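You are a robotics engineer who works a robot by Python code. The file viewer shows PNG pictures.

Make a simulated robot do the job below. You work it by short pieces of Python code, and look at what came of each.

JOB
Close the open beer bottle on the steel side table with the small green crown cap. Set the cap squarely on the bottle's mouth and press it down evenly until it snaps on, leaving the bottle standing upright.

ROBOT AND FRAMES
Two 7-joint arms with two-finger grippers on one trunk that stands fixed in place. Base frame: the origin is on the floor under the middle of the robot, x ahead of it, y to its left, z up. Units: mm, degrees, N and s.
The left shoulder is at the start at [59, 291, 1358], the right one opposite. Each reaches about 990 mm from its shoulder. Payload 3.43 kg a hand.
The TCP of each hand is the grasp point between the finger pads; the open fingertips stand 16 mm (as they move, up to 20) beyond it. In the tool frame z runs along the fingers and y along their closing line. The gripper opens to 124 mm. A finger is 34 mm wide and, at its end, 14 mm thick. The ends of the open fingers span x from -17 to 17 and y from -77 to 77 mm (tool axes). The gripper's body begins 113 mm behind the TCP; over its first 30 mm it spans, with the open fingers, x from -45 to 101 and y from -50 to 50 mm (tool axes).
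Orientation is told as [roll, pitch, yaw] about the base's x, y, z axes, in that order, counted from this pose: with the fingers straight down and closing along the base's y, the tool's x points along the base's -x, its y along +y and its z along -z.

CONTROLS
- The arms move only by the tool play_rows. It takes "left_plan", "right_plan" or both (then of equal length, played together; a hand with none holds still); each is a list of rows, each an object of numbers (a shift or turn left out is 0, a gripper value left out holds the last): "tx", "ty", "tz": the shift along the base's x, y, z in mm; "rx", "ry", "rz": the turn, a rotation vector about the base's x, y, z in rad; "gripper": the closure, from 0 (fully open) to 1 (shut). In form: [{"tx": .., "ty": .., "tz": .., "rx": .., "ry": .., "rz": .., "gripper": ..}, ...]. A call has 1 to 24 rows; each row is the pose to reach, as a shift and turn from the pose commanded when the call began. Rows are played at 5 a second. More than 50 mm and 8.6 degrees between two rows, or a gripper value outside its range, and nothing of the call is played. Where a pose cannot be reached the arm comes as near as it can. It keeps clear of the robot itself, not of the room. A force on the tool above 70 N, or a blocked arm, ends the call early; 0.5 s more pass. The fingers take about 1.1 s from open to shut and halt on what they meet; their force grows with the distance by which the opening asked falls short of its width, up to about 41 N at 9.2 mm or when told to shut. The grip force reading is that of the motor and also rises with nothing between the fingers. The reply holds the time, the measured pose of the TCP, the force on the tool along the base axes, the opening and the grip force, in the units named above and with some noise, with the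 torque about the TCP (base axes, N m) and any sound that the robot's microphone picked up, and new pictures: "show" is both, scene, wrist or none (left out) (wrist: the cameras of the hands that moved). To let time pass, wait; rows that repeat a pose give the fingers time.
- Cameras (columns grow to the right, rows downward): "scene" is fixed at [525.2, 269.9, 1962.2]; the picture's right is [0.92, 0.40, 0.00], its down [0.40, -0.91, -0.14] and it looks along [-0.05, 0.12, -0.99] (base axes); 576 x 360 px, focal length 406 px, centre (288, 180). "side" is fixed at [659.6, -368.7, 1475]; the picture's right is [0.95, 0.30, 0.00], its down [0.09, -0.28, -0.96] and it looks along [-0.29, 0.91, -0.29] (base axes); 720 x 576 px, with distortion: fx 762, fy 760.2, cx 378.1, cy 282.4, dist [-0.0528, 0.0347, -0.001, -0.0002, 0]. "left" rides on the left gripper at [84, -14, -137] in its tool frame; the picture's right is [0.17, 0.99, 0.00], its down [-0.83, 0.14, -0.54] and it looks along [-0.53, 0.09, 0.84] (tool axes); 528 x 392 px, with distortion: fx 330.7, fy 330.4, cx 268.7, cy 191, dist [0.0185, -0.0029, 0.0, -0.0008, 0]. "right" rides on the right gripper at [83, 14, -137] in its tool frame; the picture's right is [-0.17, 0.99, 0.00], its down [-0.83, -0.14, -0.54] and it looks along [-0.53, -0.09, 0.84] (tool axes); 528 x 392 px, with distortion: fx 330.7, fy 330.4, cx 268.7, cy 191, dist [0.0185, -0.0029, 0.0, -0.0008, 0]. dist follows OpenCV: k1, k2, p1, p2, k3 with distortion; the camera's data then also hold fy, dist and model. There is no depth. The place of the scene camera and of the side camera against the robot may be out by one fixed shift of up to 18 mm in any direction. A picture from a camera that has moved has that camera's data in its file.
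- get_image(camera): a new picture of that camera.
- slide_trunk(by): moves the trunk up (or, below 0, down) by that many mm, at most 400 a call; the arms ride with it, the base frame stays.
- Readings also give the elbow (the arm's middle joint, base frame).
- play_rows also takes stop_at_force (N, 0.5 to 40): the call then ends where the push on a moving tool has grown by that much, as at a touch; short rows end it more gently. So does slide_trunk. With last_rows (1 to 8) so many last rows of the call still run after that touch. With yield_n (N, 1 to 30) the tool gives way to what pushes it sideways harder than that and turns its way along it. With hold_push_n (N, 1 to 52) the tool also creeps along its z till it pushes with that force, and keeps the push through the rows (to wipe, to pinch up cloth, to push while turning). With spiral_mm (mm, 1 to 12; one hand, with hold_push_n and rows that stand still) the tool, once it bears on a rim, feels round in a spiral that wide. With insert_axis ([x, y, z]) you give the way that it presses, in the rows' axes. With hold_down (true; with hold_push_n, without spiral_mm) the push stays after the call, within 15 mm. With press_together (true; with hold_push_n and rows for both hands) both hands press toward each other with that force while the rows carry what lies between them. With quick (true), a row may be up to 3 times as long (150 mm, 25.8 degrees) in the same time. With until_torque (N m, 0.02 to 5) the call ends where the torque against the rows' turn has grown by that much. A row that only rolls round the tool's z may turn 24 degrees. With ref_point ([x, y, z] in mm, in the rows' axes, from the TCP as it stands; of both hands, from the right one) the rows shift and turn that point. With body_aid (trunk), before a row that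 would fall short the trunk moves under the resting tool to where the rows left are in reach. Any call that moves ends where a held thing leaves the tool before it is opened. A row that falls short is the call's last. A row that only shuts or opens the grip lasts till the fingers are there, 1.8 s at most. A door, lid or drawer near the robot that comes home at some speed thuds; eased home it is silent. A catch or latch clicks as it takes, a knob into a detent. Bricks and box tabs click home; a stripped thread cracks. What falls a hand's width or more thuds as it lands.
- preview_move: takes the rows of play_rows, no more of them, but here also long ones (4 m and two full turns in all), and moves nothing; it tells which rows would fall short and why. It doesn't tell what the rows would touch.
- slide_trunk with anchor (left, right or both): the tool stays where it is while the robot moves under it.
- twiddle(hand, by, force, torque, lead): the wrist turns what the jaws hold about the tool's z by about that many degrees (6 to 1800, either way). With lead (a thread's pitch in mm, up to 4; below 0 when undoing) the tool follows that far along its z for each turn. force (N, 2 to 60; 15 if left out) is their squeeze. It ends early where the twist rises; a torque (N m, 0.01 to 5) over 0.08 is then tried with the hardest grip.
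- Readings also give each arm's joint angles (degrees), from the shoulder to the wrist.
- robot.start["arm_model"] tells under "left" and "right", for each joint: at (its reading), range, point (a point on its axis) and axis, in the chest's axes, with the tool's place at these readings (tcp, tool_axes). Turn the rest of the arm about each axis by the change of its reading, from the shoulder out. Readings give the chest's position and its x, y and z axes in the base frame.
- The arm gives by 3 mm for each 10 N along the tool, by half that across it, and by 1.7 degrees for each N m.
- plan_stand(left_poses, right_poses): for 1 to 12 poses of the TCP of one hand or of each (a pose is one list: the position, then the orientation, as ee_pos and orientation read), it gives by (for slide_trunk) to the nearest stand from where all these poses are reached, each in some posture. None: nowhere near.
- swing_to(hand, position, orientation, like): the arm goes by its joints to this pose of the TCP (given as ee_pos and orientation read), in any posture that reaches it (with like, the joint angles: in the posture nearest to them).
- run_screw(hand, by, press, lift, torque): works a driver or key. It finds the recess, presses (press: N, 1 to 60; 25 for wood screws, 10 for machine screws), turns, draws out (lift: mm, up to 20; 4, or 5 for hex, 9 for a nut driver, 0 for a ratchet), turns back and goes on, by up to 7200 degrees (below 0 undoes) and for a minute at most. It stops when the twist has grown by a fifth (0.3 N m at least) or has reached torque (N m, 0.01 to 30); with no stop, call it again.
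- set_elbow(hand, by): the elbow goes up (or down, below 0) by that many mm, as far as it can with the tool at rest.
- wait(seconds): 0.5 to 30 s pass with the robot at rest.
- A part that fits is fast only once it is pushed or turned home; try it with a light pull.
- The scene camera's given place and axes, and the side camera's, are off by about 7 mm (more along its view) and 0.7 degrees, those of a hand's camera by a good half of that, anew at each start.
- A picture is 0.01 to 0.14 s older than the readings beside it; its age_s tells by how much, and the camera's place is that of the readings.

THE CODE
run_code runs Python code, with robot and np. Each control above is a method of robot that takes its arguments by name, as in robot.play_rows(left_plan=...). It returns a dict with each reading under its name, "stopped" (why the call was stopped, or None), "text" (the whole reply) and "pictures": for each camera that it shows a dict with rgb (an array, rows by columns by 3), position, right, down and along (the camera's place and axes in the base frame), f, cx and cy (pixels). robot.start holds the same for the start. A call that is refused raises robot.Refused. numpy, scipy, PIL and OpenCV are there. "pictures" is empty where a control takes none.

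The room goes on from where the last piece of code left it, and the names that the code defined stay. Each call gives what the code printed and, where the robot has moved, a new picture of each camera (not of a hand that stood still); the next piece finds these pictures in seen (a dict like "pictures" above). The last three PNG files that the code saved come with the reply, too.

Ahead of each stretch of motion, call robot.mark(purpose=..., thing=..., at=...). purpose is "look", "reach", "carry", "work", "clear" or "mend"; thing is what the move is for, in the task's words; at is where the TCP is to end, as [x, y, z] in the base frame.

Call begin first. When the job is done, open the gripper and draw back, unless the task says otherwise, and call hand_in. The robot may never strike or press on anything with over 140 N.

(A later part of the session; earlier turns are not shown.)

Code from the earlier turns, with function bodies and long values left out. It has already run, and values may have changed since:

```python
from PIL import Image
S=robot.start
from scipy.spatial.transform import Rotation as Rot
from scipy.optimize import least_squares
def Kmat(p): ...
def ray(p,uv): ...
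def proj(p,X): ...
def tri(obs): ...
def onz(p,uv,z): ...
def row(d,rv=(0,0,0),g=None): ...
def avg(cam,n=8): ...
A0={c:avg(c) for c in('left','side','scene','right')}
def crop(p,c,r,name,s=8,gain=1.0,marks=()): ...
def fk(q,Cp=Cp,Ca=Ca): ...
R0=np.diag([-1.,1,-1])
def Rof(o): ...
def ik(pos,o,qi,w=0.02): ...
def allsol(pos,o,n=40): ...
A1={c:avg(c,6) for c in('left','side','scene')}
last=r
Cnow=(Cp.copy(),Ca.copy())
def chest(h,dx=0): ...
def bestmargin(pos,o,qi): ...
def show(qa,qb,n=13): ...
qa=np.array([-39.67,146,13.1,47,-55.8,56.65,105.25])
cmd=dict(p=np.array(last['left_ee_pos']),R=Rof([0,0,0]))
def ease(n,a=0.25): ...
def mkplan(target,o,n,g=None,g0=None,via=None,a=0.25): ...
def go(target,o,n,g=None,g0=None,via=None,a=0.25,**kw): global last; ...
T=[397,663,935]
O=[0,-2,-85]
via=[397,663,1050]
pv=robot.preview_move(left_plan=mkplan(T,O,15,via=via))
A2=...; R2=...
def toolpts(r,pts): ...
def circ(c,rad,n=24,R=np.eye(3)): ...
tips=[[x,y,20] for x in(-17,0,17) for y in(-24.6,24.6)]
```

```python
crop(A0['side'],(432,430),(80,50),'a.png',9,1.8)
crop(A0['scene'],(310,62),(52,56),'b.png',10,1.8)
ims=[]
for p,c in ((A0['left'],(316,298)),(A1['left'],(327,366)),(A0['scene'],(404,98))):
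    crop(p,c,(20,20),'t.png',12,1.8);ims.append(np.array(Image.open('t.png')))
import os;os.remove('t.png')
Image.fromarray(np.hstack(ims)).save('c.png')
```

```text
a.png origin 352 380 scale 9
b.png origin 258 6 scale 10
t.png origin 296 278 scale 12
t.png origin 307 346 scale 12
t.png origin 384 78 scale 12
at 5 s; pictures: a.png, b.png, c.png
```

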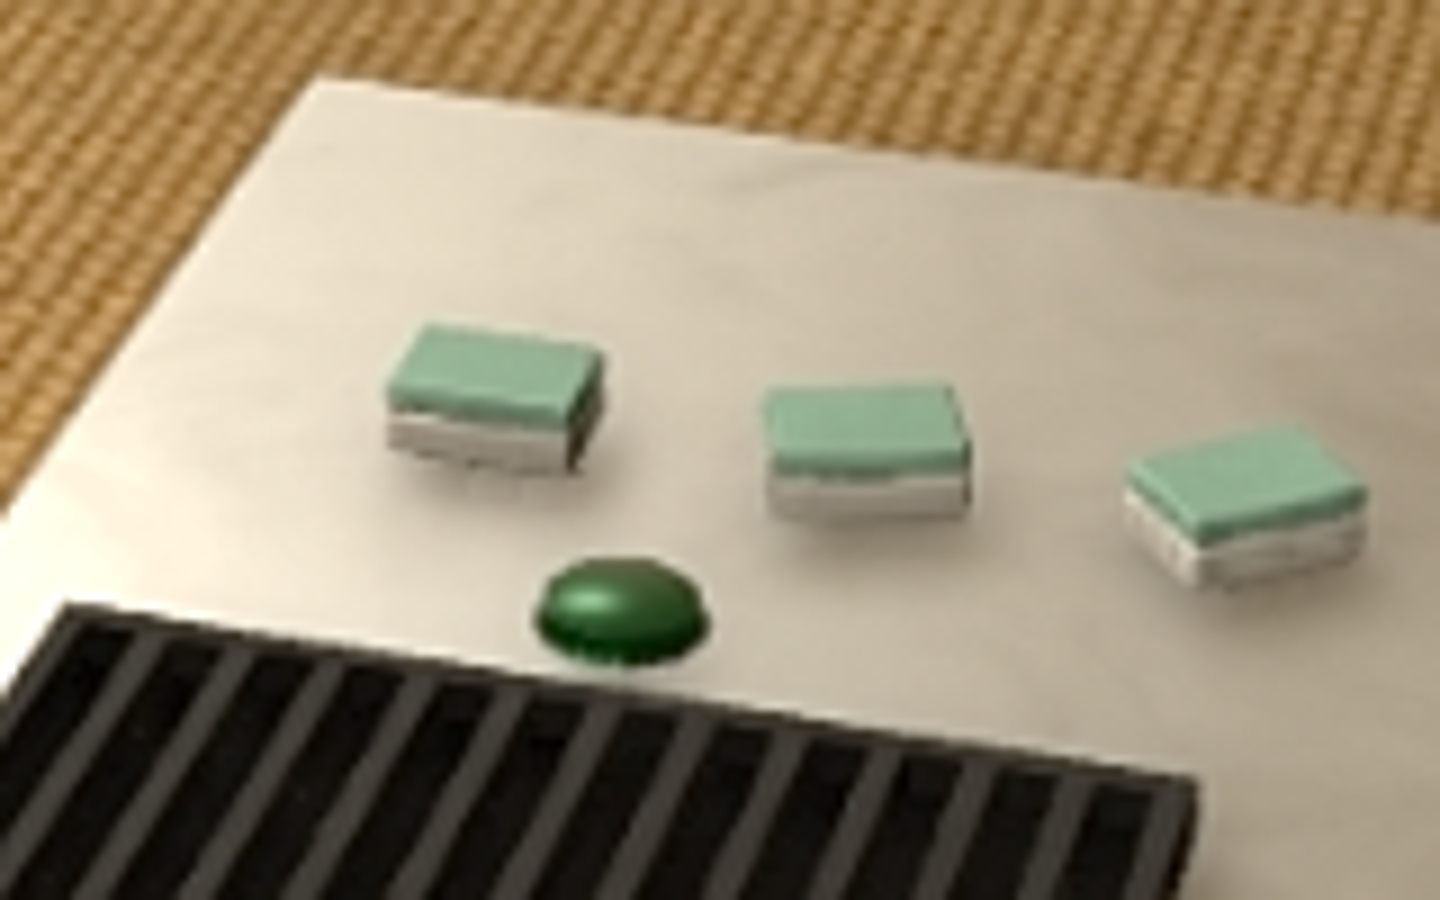

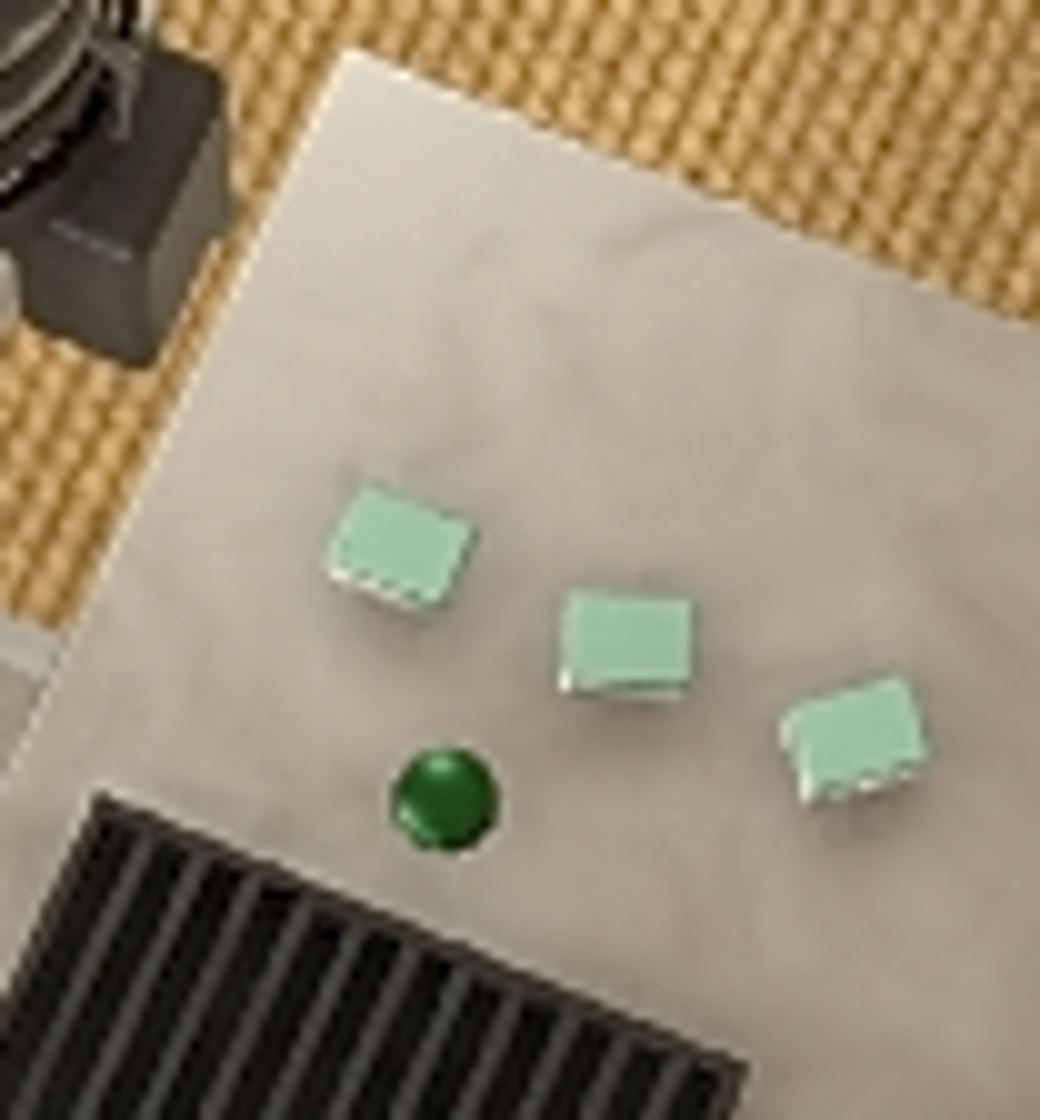

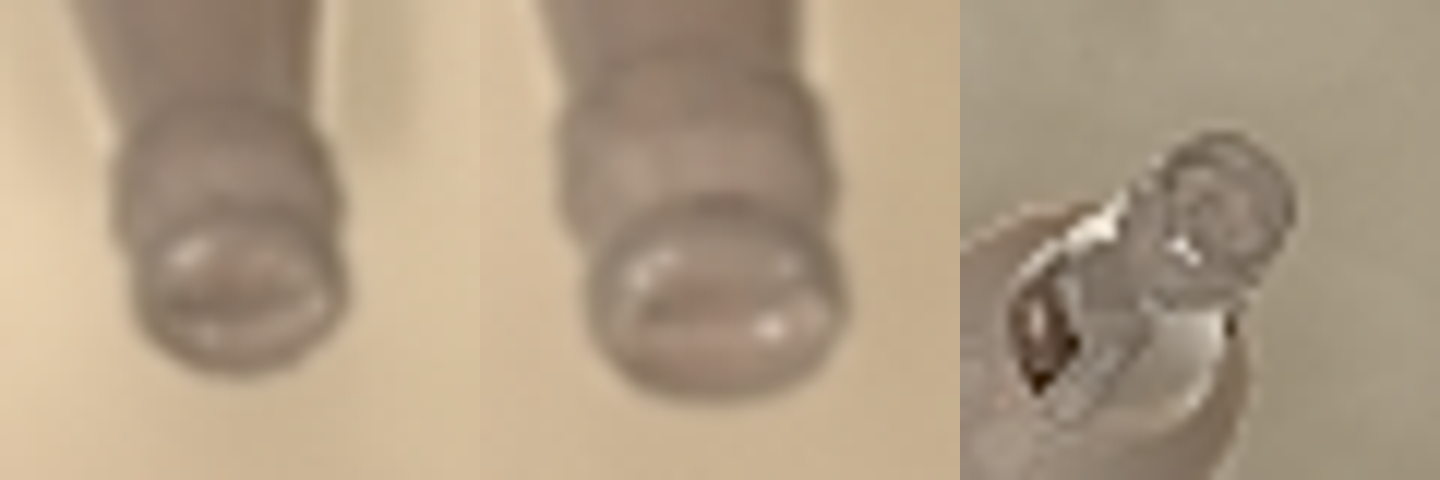

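```python
def U(o,s,*a): 
    a=np.array(a,float).reshape(-1,2).mean(0);return np.array(o)+a/s
views={'L0':('w',A0['left']),'L1':('w',A1['left']),'L2':('w',A2['left']),'side':('side',A0['side']),'scene':('scene',A0['scene'])}
l0=lambda *a:U((295,10),6,*a);l1=lambda *a:U((308,20),6,*a);l2=lambda *a:U((120,0),4,*a);sd=lambda *a:U((352,380),9,*a);sc=lambda *a:U((258,6),10,*a)
F={
'cap':dict(L0=l0(300,439),L1=l1(302,486),L2=l2(623,458),side=sd(622,611),scene=sc(445,799)),
'm1':dict(L0=l0(253,73),L1=l1(260,61),L2=l2(60,580),side=sd(64,600),scene=sc(98,789)),
'm2':dict(L0=l0(79,787),L1=l1(41,879),L2=l2(1118,809),side=sd(1201,777),scene=sc(752,1066)),
'b1':dict(L0=l0(545,268,637,280,590,417,502,404),L1=l1(598,290,708,304,646,463,543,448),side=sd(425,322,602,346,565,408,387,384),scene=sc(370,480,476,524,437,598,332,553)),
'b2':dict(L0=l0(434,539,526,523,526,643,437,659),L1=l1(459,602,567,584,563,719,459,736),L2=l2(815,66,1075,36,1057,235,814,259),side=sd(762,388,950,381,968,447,772,455),scene=sc(570,590,692,598,689,681,566,674)),
'b3':dict(L0=l0(343,785,421,750,465,838,387,874),L1=l1(346,872,438,830,484,932,396,974),L2=l2(1248,250,1505,137,1518,302,1273,405),side=sd(1128,463,1294,421,1368,485,1198,525),scene=sc(790,712,903,675,930,755,815,792)),
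'tab':dict(L0=l0(1166,116),side=sd(317,75),scene=sc(348,46)),
'mouth':dict(L0=U((296,278),12,241,290),L1=U((307,346),12,238,300),side=U((566,297),16,407,247),scene=U((384,78),12,266,203)),
}
G=[('side',toolpts(S,[0,-70,10])[0],U((312,95),8,260,910),1.0),('side',toolpts(S,[0,70,10])[0],U((312,95),8,545,742),1.0),
   ('side',toolpts(R2,[-11,0,13])[0],U((375,375),12,258,435,757,490),1.0),('scene',toolpts(R2,[-11,0,13])[0],U((272,53),16,263,403,636,522),0.7)]
def adj(kind,p,x):
    i={'w':0,'side':6,'scene':12}[kind];d=x[i:i+6]
    B=np.array([p['right'],p['down'],p['along']]).T
    u_,_,v_=np.linalg.svd(B);B=u_@v_
    B2=B@Rot.from_rotvec(np.radians(d[3:])).as_matrix()
    q=dict(p);q['position']=p['position']+B@d[:3];q['right'],q['down'],q['along']=B2.T
    return q
def BA(extra=None):
    names=list(F)
    X0=[tri([(views[v][1],uv) for v,uv in F[n].items()])[0] for n in names]
    def res(x):
        cams={v:adj(k,p,x) for v,(k,p) in views.items()}
        r=[x[0:3]/3,x[3:6]/0.35,x[6:9]/12,x[9:12]/0.6,x[12:15]/12,x[15:18]/0.6]
        for j,n in enumerate(names):
            for v,uv in F[n].items(): r.append((proj(cams[v],x[18+3*j:21+3*j])-uv)/0.4)
        for v,X,uv,s in G: r.append((proj(cams[v],X)-uv)/s)
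        if extra: r.append(np.atleast_1d(extra({n:x[18+3*j:21+3*j] for j,n in enumerate(names)})))
        return np.concatenate(r)
    s=least_squares(res,np.r_[np.zeros(18),np.ravel(X0)])
    sd_=np.sqrt(np.diag(np.linalg.inv(s.jac.T@s.jac)))
    print('cams',s.x[:18].reshape(3,6),'rms',np.sqrt(np.mean(s.fun**2)),'max',np.abs(s.fun).max())
    for j,n in enumerate(names): print(n,s.x[18+3*j:21+3*j],sd_[18+3*j:21+3*j])
    print(s.fun[-10:])
    return s.x,{n:s.x[18+3*j:21+3*j] for j,n in enumerate(names)}
xb,X=BA()
```

```text
cams [[-1.28  4.29  1.    0.5  -0.06  0.09]
 [ 1.16 10.63 -2.05 -0.43  0.02  0.7 ]
 [ 4.4   3.71  4.43 -0.22 -0.11  0.25]] rms 0.7741284196435518 max 3.124950124949706
cap [399.37 665.43 851.68] [0.63 0.78 1.44]
m1 [310.6  624.39 863.32] [0.66 0.89 1.34]
m2 [509.11 624.95 861.38] [0.62 0.76 1.33]
b1 [359.97 725.56 864.61] [0.81 1.1  1.75]
b2 [429.56 725.34 864.22] [0.77 0.88 1.57]
b3 [500.17 725.65 863.41] [0.79 0.92 1.52]
tab [284.19 864.02 851.05] [1.33 1.9  2.57]
mouth [ 643.99  642.21 1112.55] [1.12 1.19 1.26]
[ 0.24  0.25  0.14  0.08 -0.23  0.22  0.54 -0.04  0.82 -1.24]
at 5 s; pictures: none, as the robot has not moved
```

```python
for h in (-50,-25,0,20):
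    fk.__defaults__=chest(h)
    for yaw in (-20,0):
        for tilt in (0,2,3):
            print(h,yaw,tilt,[float(bestmargin(np.array([644,642,z]),[0,-tilt,yaw],qa+np.r_[np.zeros(6),yaw])[0][7]) for z in (1120,1135,1150)])
fk.__defaults__=Cnow
```

```text
-50 -20 0 [-0.8, -1.9, -3.1]
-50 -20 2 [2.1, 0.7, -0.6]
-50 -20 3 [3.6, 2.2, 0.7]
-50 0 0 [-0.8, -1.9, -3.1]
-50 0 2 [2.5, 1.1, -0.3]
-50 0 3 [4.5, 2.9, 1.3]
-25 -20 0 [-0.2, -1.2, -2.2]
-25 -20 2 [2.6, 1.5, 0.3]
-25 -20 3 [4.1, 2.9, 1.7]
-25 0 0 [-0.2, -1.2, -2.2]
-25 0 2 [3.0, 1.8, 0.6]
-25 0 3 [4.9, 3.6, 2.3]
0 -20 0 [-0.0, -0.8, -1.6]
0 -20 2 [2.7, 1.8, 0.9]
0 -20 3 [4.2, 3.2, 2.3]
0 0 0 [-0.0, -0.8, -1.6]
0 0 2 [3.0, 2.1, 1.2]
0 0 3 [4.8, 3.9, 2.8]
20 -20 0 [-0.1, -0.7, -1.4]
20 -20 2 [2.5, 1.8, 1.1]
20 -20 3 [3.9, 3.2, 2.4]
20 0 0 [-0.1, -0.7, -1.4]
20 0 2 [2.8, 2.1, 1.3]
20 0 3 [4.5, 3.7, 2.9]
at 5 s; pictures: none, as the robot has not moved
```

```python
cmd['p']=np.array([397.2,663.0,933.0])
robot.mark(purpose="reach",thing="green crown cap",at=[399.3,666.3,868])
O=[0,-3,-85]
go([399.3,666.3,876],O,6,g=0.66,g0=0.6)
A3={c:avg(c,6) for c in('left','side')};R3=last
crop(A3['left'],(272,165),(80,70),'a.png',7,1.8)
crop(A3['side'],(420,435),(35,30),'b.png',14,1.6)
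print(proj(adj('w',A3['left'],xb),X['cap']))
```

```text
clock: 6.8
left_ee_pos: [399.4, 668.0, 875.3]
left_orientation: [0.2, -2.9, -85.0]
left_contact_force: [0.0, -0.2, 0.3]
left_ft_torque: [0.02, 0.01, 0.01]
left_grip_width: 41.9
left_grasp_force: 0.0
left_joint angles: [5.8, 113.6, -14.2, 99.6, -45.5, 17.6, 23.1]
left_elbow: [172.0, 644.8, 1373.0]
left joints allow a turn about the tool's z of: [220.0, -160.0]
trunk travel left (down, up): [-408.0, 183.0]
chest position: [67.8, -0.1, 1260.5]
chest axes: [[0.8624, 0.0, -0.5063], [0.0, 1.0, 0.0001], [0.5063, -0.0001, 0.8624]]
a.png origin 192 95 scale 7
b.png origin 385 405 scale 14
[270.5  157.57]
at 7 s; pictures: scene, left, side, a.png, b.png
```

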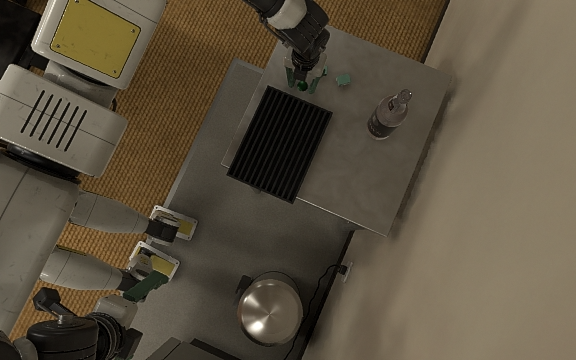

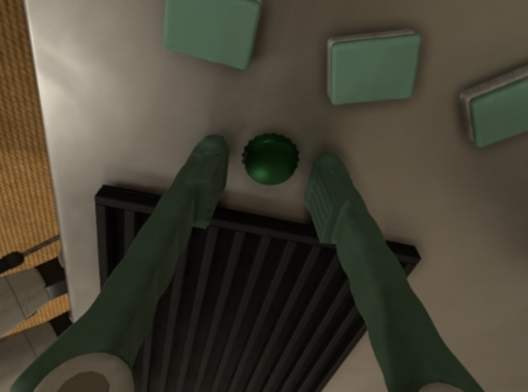

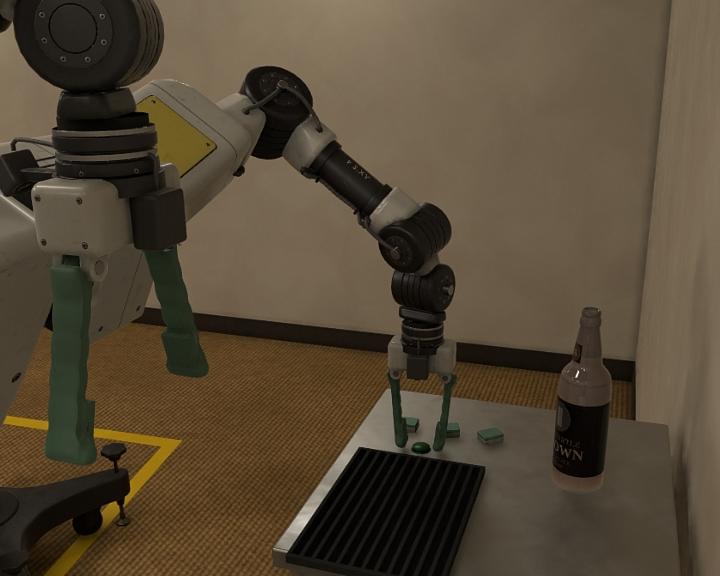

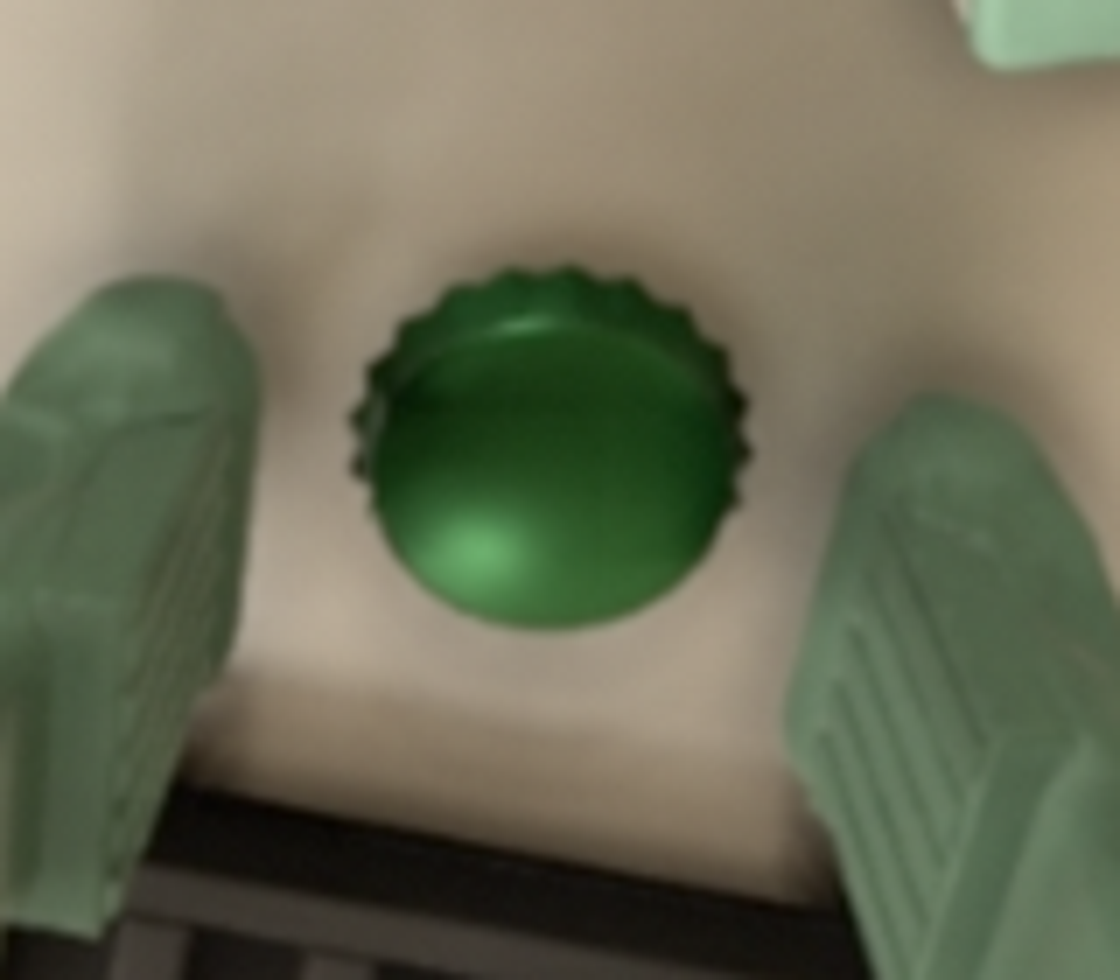

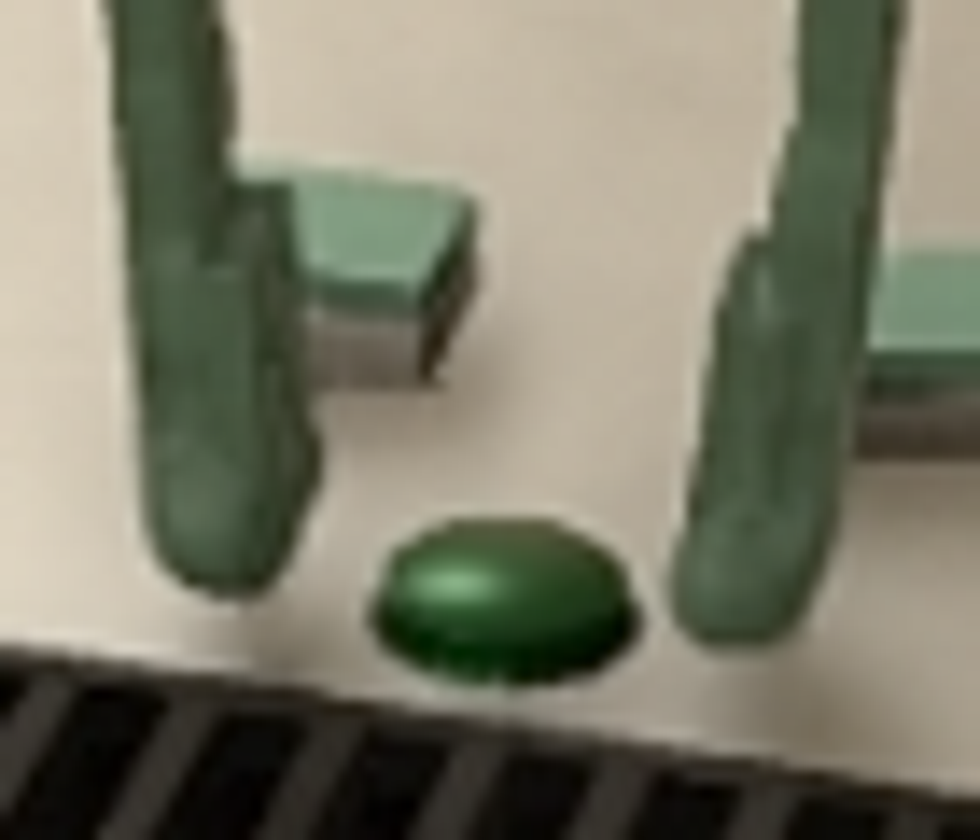

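```python
views['L3']=('w',A3['left']);F['cap']['L3']=U((192,95),7,550,448)
G.append(('side',toolpts(R3,[-11,0,13])[0],U((385,405),14,220,535,740,592),1.0))
xb,X=BA()
camtool=(A0['left']['position']-np.array(S['left_ee_pos']))@Rof([0,0,0])
Bt=R0.T@np.array([A0['left'][k] for k in('right','down','along')]).T
def tcp_from(p):
    B=np.array([p[k] for k in('right','down','along')]).T;R=B@np.linalg.inv(Bt)
    return p['position']-R@camtool,R
pc,Rc=tcp_from(A3['left']);print(pc)
d=X['cap']-(pc+Rc[:,2]*17);print(d)
rows=[row([d[0]*min(1,i/2),d[1]*min(1,i/2),-z]) for i,z in enumerate([2,4,5,6,7,8,9,10,11,12,13],1)]
r=robot.play_rows(left_plan=rows,stop_at_force=3);last=r
def pr(r): print('\n'.join(l for l in r['text'].split('\n') if not l.startswith(('right','chest','trunk'))))
pr(r)
A4={c:avg(c,6) for c in('left','side')};R4=last
print(tcp_from(A4['left'])[0])
crop(A4['left'],(272,165),(80,70),'a.png',7,1.8)
crop(A4['side'],(420,435),(35,30),'b.png',14,1.6)
```

```text
cams [[-0.94  3.78  0.95  0.42 -0.07  0.13]
 [ 0.64 10.95 -1.19 -0.41  0.05  0.67]
 [ 4.23  3.46  5.1  -0.21 -0.09  0.27]] rms 0.7876700625791898 max 3.0601290725410024
cap [399.65 665.62 852.42] [0.6  0.75 1.19]
m1 [310.88 624.83 863.44] [0.6  0.85 1.17]
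m2 [509.22 625.27 861.67] [0.59 0.74 1.13]
b1 [360.24 725.85 864.94] [0.77 1.06 1.56]
b2 [429.75 725.61 864.56] [0.72 0.85 1.34]
b3 [500.27 725.86 863.72] [0.76 0.89 1.29]
tab [284.66 864.18 851.52] [1.27 1.82 2.38]
mouth [ 643.94  642.32 1112.85] [1.1  1.17 1.13]
[ 0.11  0.04 -0.27  0.23  0.37  0.2   0.66 -1.09  0.59 -0.02]
[400.14 667.08 876.09]
[-0.62 -0.56 -6.69]
clock: 8.7
left_ee_pos: [397.5, 666.2, 870.2]
left_orientation: [0.1, -2.9, -85.0]
left_contact_force: [-0.6, 0.5, 0.1]
left_ft_torque: [0.05, 0.01, -0.01]
left_grip_width: 41.9
left_grasp_force: 0.2
left_joint angles: [4.9, 113.1, -13.8, 99.6, -45.2, 17.0, 23.2]
left_elbow: [173.1, 645.2, 1369.7]
left joints allow a turn about the tool's z of: [220.0, -160.0]
stopped in row 7 (left hand): the force on the tool changed by as much as was asked; the commanded pose now lies on the row's line, as far along as the tool got
[398.77 665.65 870.25]
a.png origin 192 95 scale 7
b.png origin 385 405 scale 14
at 9 s; pictures: scene, left, side, a.png, b.png
```

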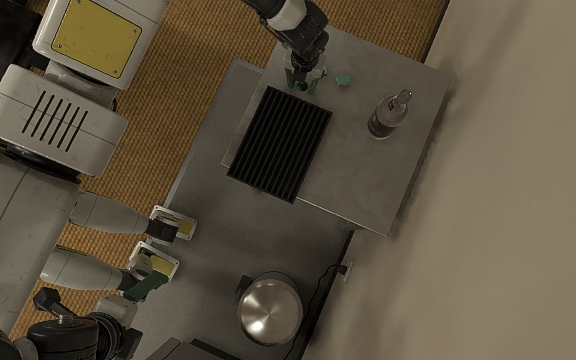

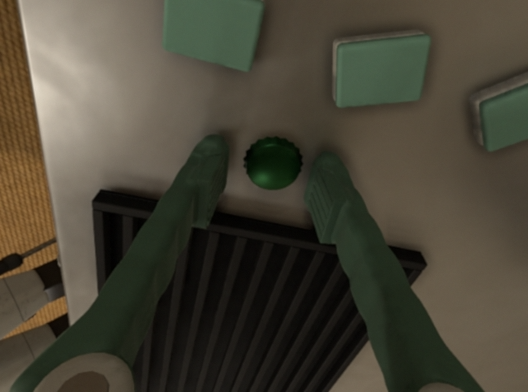

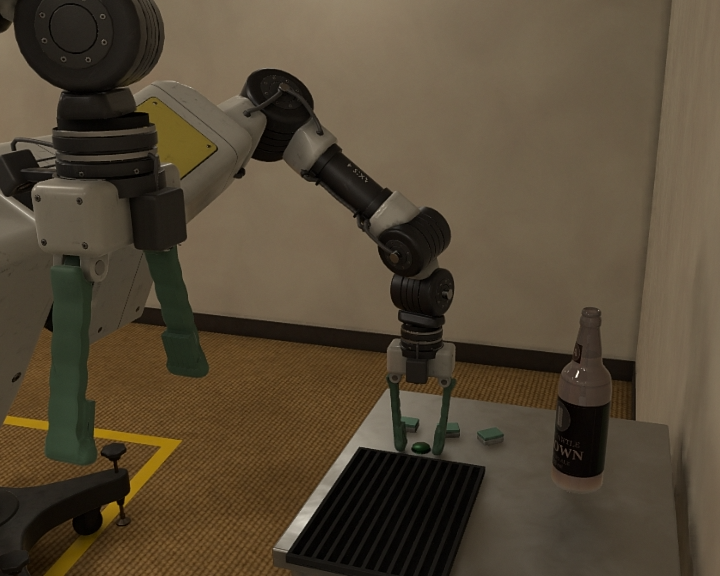

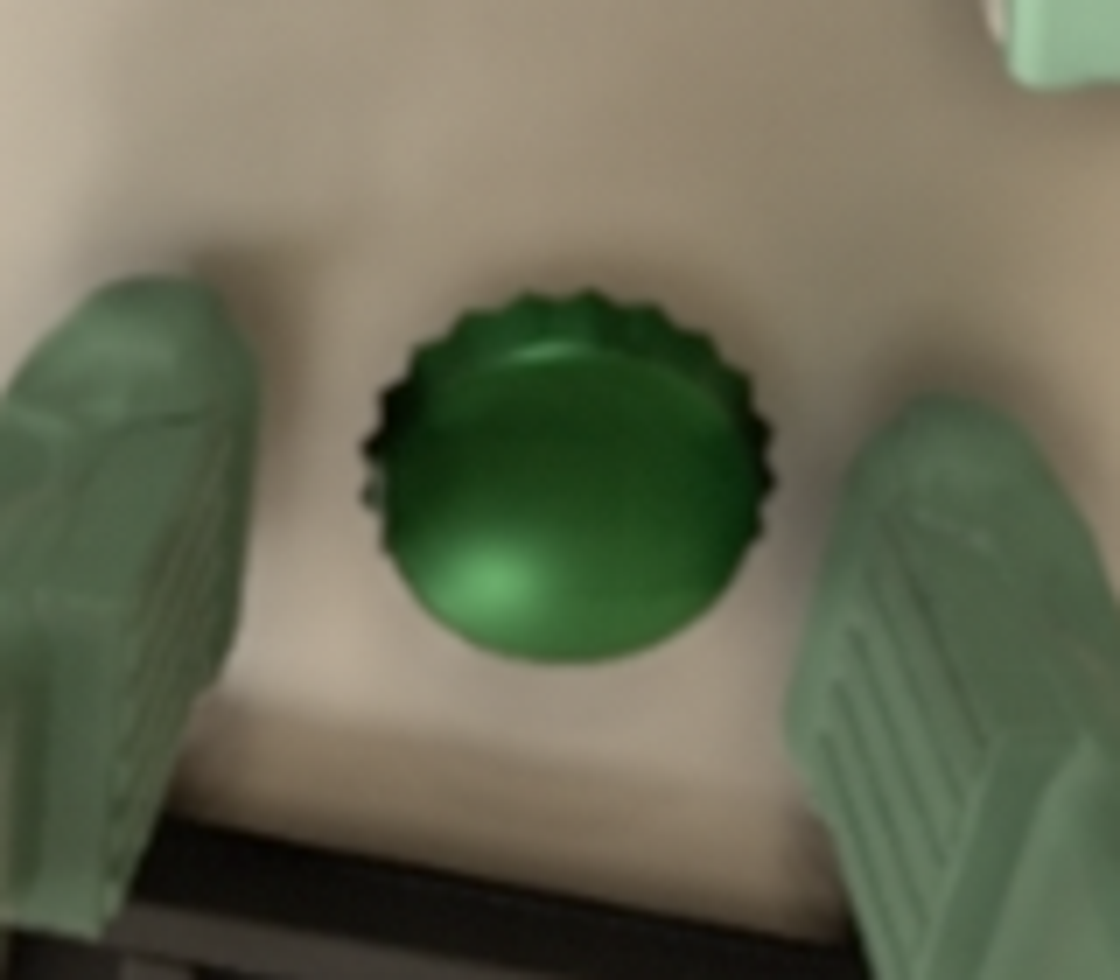

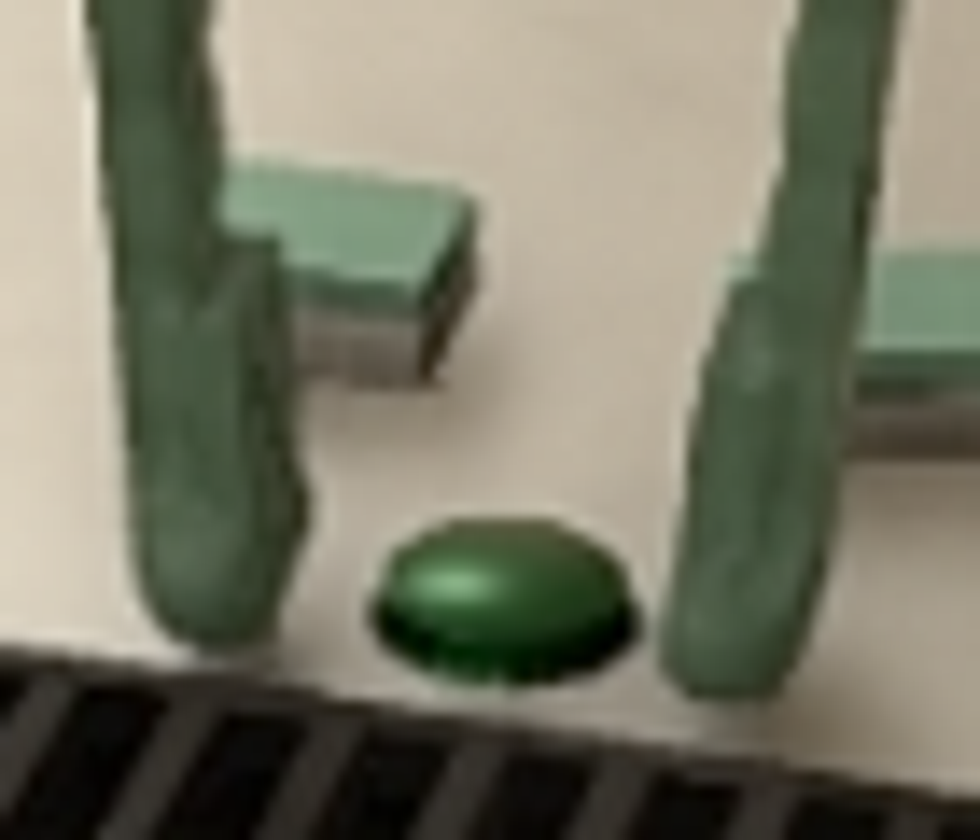

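```python
rows=[row([0.5,0,0],g=g) for g in (0.71,0.76,0.81,0.87,0.87,0.87)]
r=robot.play_rows(left_plan=rows);last=r;pr(r)
A5={c:avg(c,6) for c in('left','side')};R5=last
print(tcp_from(A5['left'])[0])
crop(A5['left'],(272,165),(80,70),'a.png',7,1.8)
crop(A5['side'],(420,435),(35,30),'b.png',14,1.6)
```

```text
clock: 15.3
left_ee_pos: [399.9, 665.4, 873.4]
left_orientation: [0.2, -2.6, -85.0]
left_contact_force: [-2.1, -0.3, 11.1]
left_mean force: [-0.6, 0.25, 7.43]
left_ft_torque: [0.06, 0.07, 0.0]
left_grip_width: 16.0
left_grasp_force: 0.3
left_joint angles: [4.8, 113.5, -13.3, 99.7, -45.5, 16.9, 23.5]
left_elbow: [174.1, 644.5, 1370.2]
left joints allow a turn about the tool's z of: [220.0, -160.0]
[400.31 665.05 874.5 ]
a.png origin 192 95 scale 7
b.png origin 385 405 scale 14
at 15 s; pictures: scene, left, side, a.png, b.png
```

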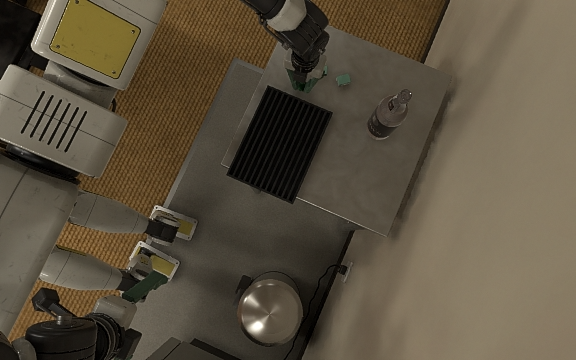

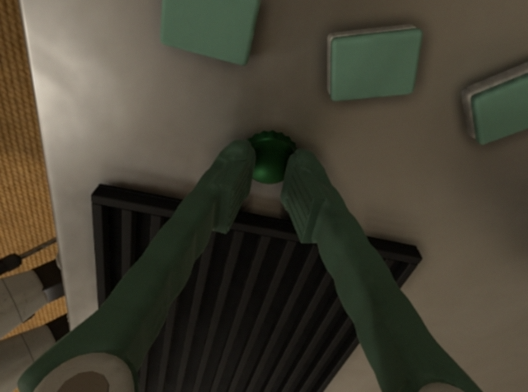

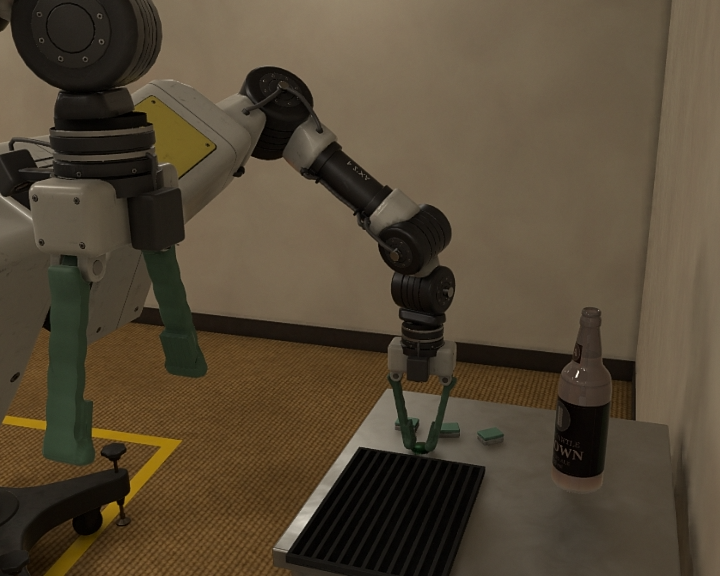

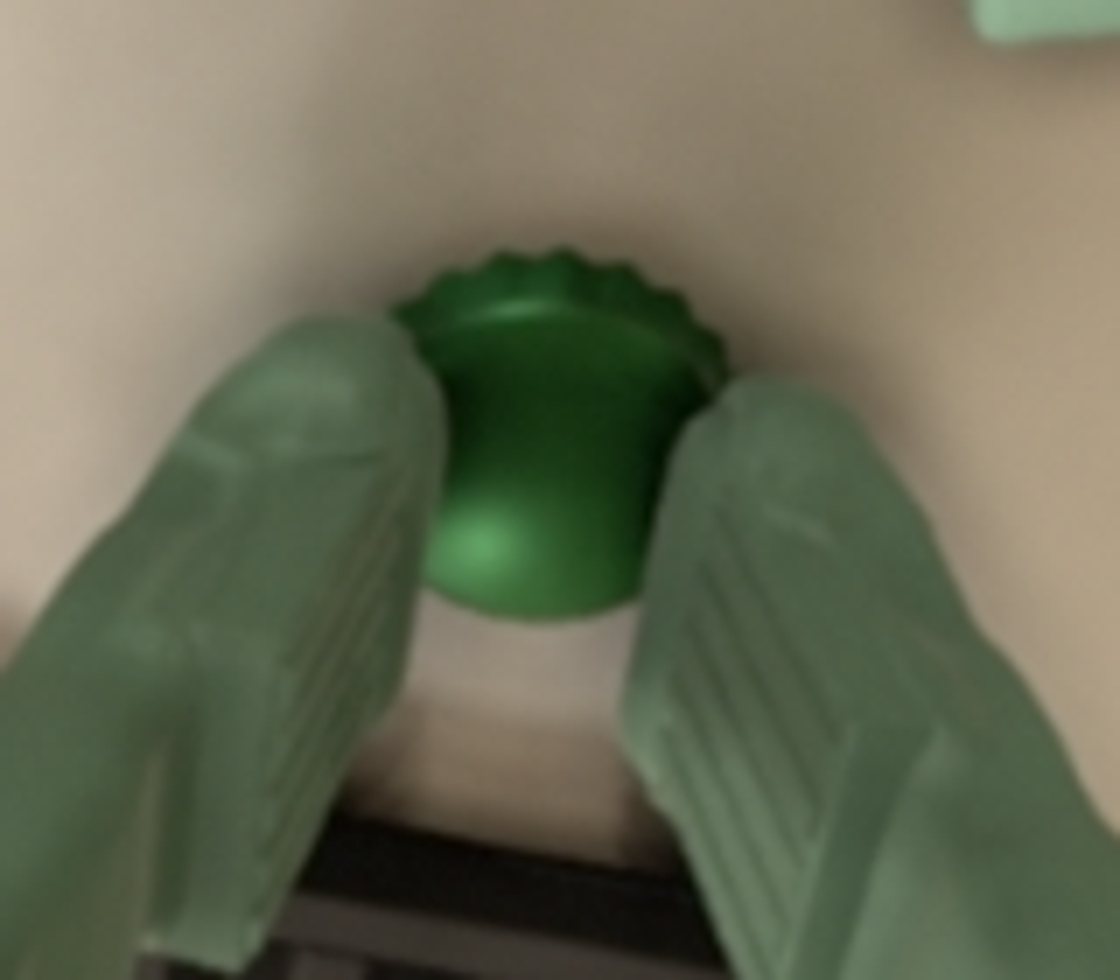

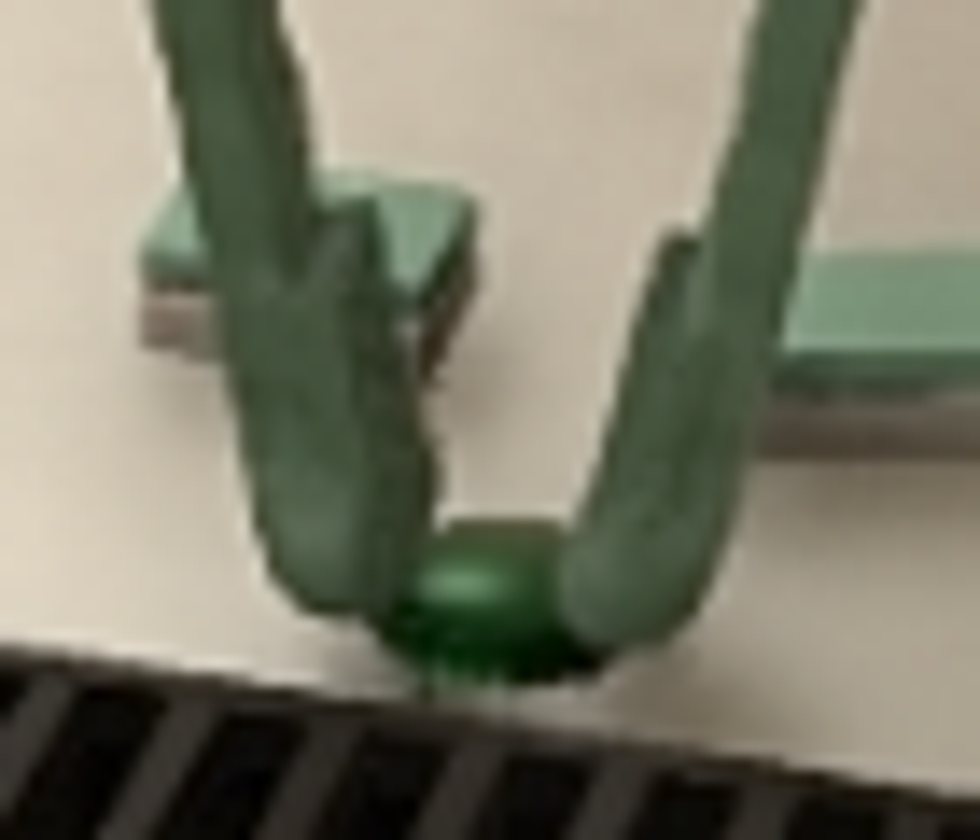

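```python
crop(A0['side'],(110,250),(100,75),'a.png',7,2.2)
crop(A1['side'],(125,395),(90,75),'b.png',7,2.2)
ims=[]
for p,c in ((A0['right'],(135,205)),(A0['right'],(418,165)),(A0['left'],(405,210))):
    crop(p,c,(35,50),'t.png',7,2.4);ims.append(np.array(Image.open('t.png')))
os.remove('t.png')
Image.fromarray(np.hstack(ims)).save('c.png')
```

```text
a.png origin 10 175 scale 7
b.png origin 35 320 scale 7
t.png origin 100 155 scale 7
t.png origin 383 115 scale 7
t.png origin 370 160 scale 7
at 15 s; pictures: a.png, b.png, c.png
```

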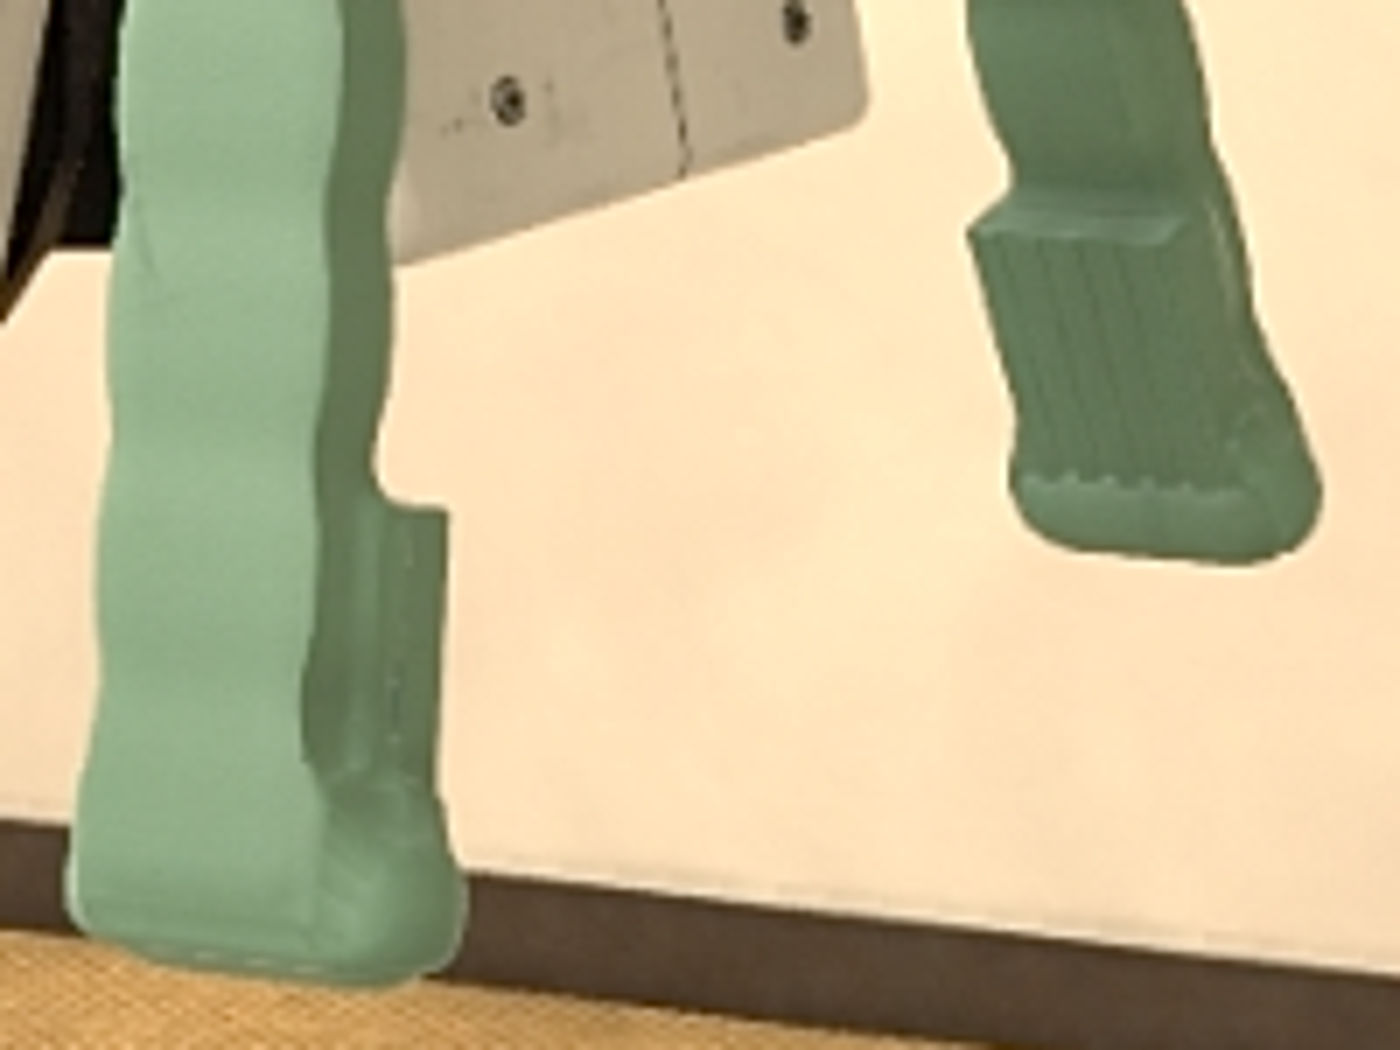

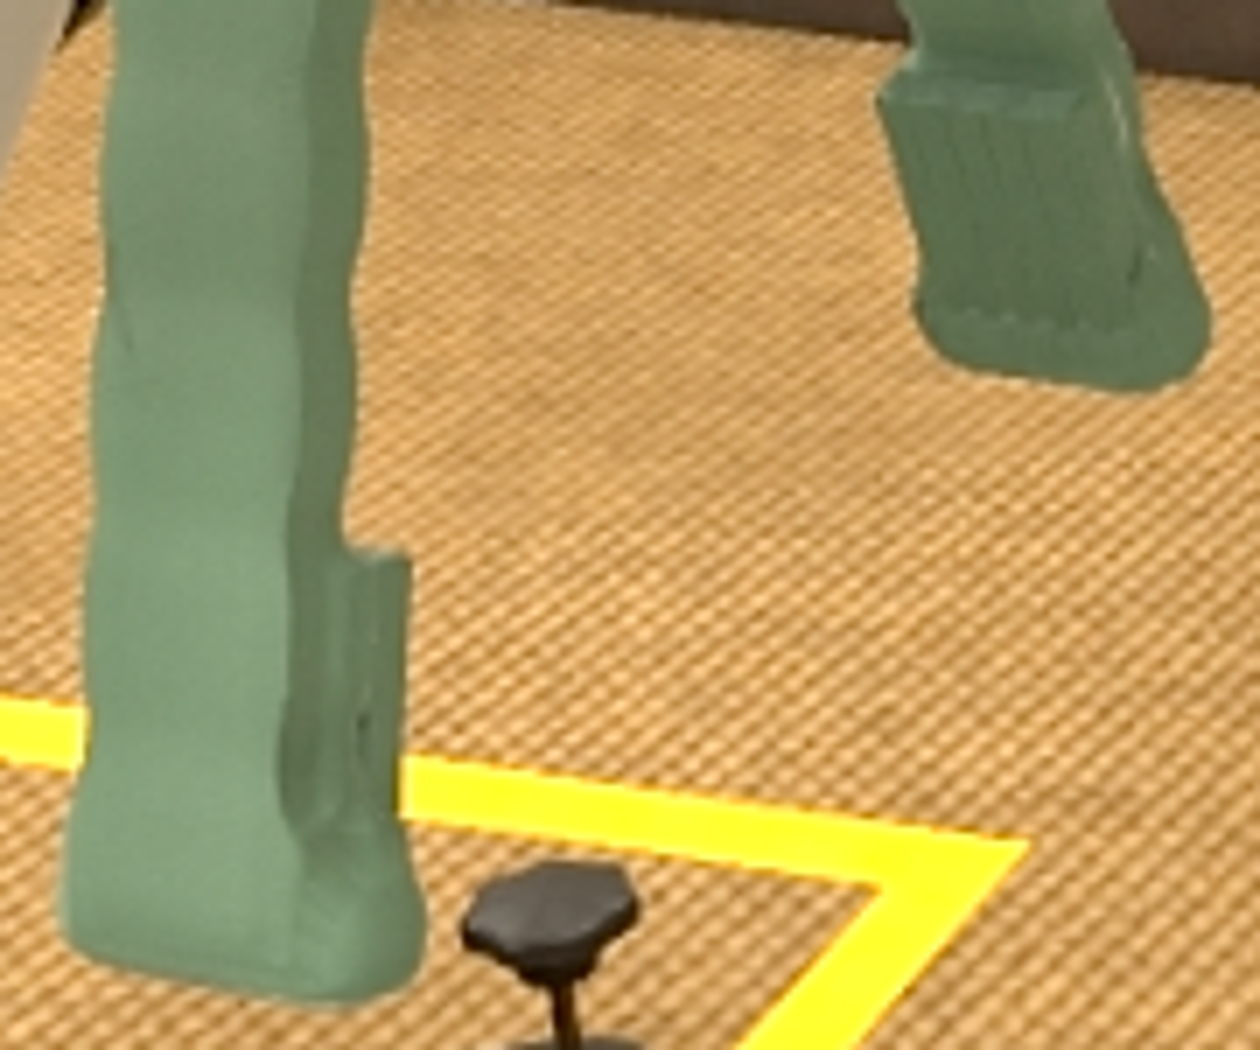

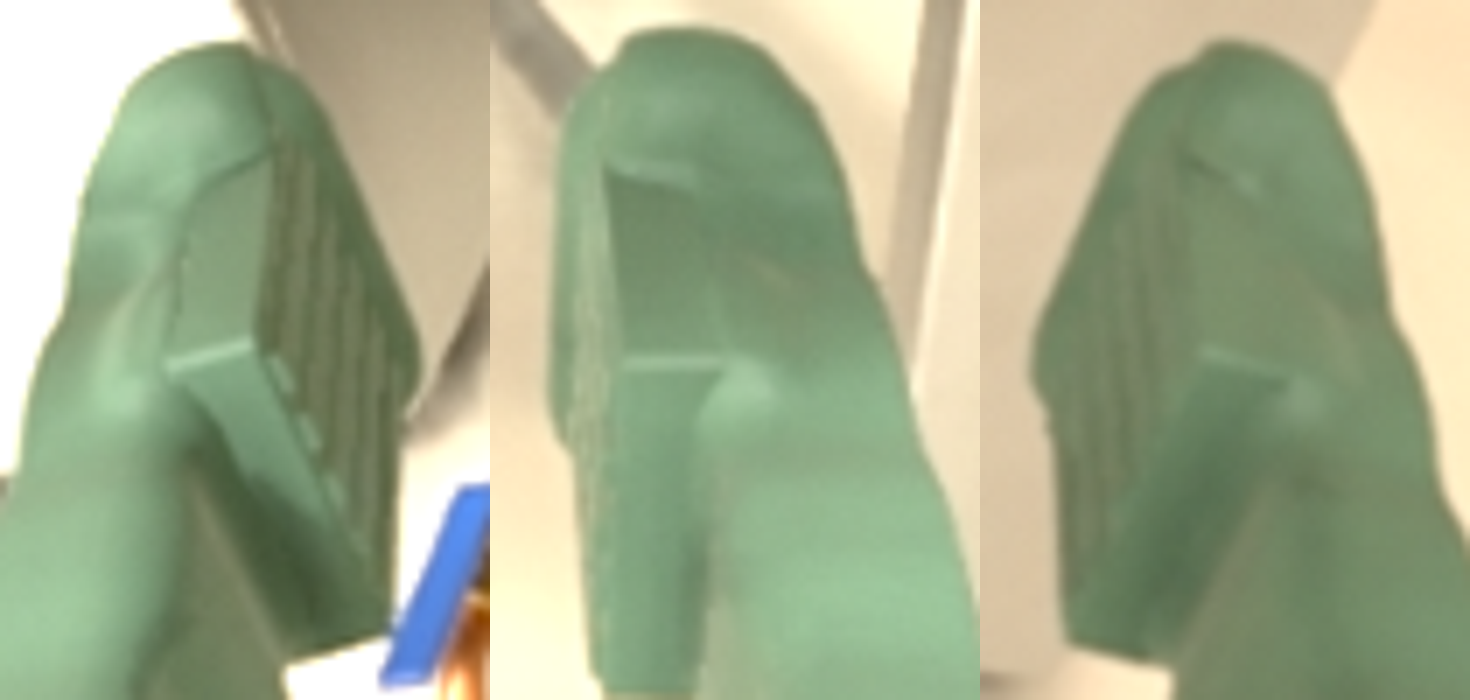

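```python
robot.mark(purpose="mend",thing="green crown cap",at=[399.6,665.9,868])
rv=Rot.from_matrix(Rof([0,-1,-85])@Rof([0,-3,-85]).T).as_rotvec()
rows=[row([0,0,4],rv*0.2,0.80),row([0.2,0.3,4.5],rv*0.5,0.70),row([0.2,0.3,4],rv*0.8,0.70),row([0.2,0.3,2],rv,0.70),row([0.2,0.3,-1],rv,0.70),row([0.2,0.3,-3],rv,0.70),row([0.2,0.3,-4.5],rv,0.70)]
r=robot.play_rows(left_plan=rows);last=r;pr(r)
A6={c:avg(c,4) for c in('left','side')};R6=last
print(tcp_from(A6['left'])[0])
crop(A6['left'],(272,165),(80,70),'a.png',7,1.8)
crop(A6['side'],(420,435),(35,30),'b.png',14,1.6)
```

```text
clock: 16.9
left_ee_pos: [399.8, 667.1, 868.6]
left_orientation: [0.2, -0.9, -85.0]
left_contact_force: [-1.4, 0.6, 10.1]
left_ft_torque: [0.06, 0.18, -0.01]
left_grip_width: 37.3
left_grasp_force: 0.1
left_joint angles: [3.5, 113.7, -12.5, 100.6, -45.6, 14.6, 24.4]
left_elbow: [178.8, 646.9, 1365.5]
left joints allow a turn about the tool's z of: [220.0, -150.0]
[400.4  666.03 869.86]
a.png origin 192 95 scale 7
b.png origin 385 405 scale 14
at 17 s; pictures: scene, left, side, a.png, b.png
```

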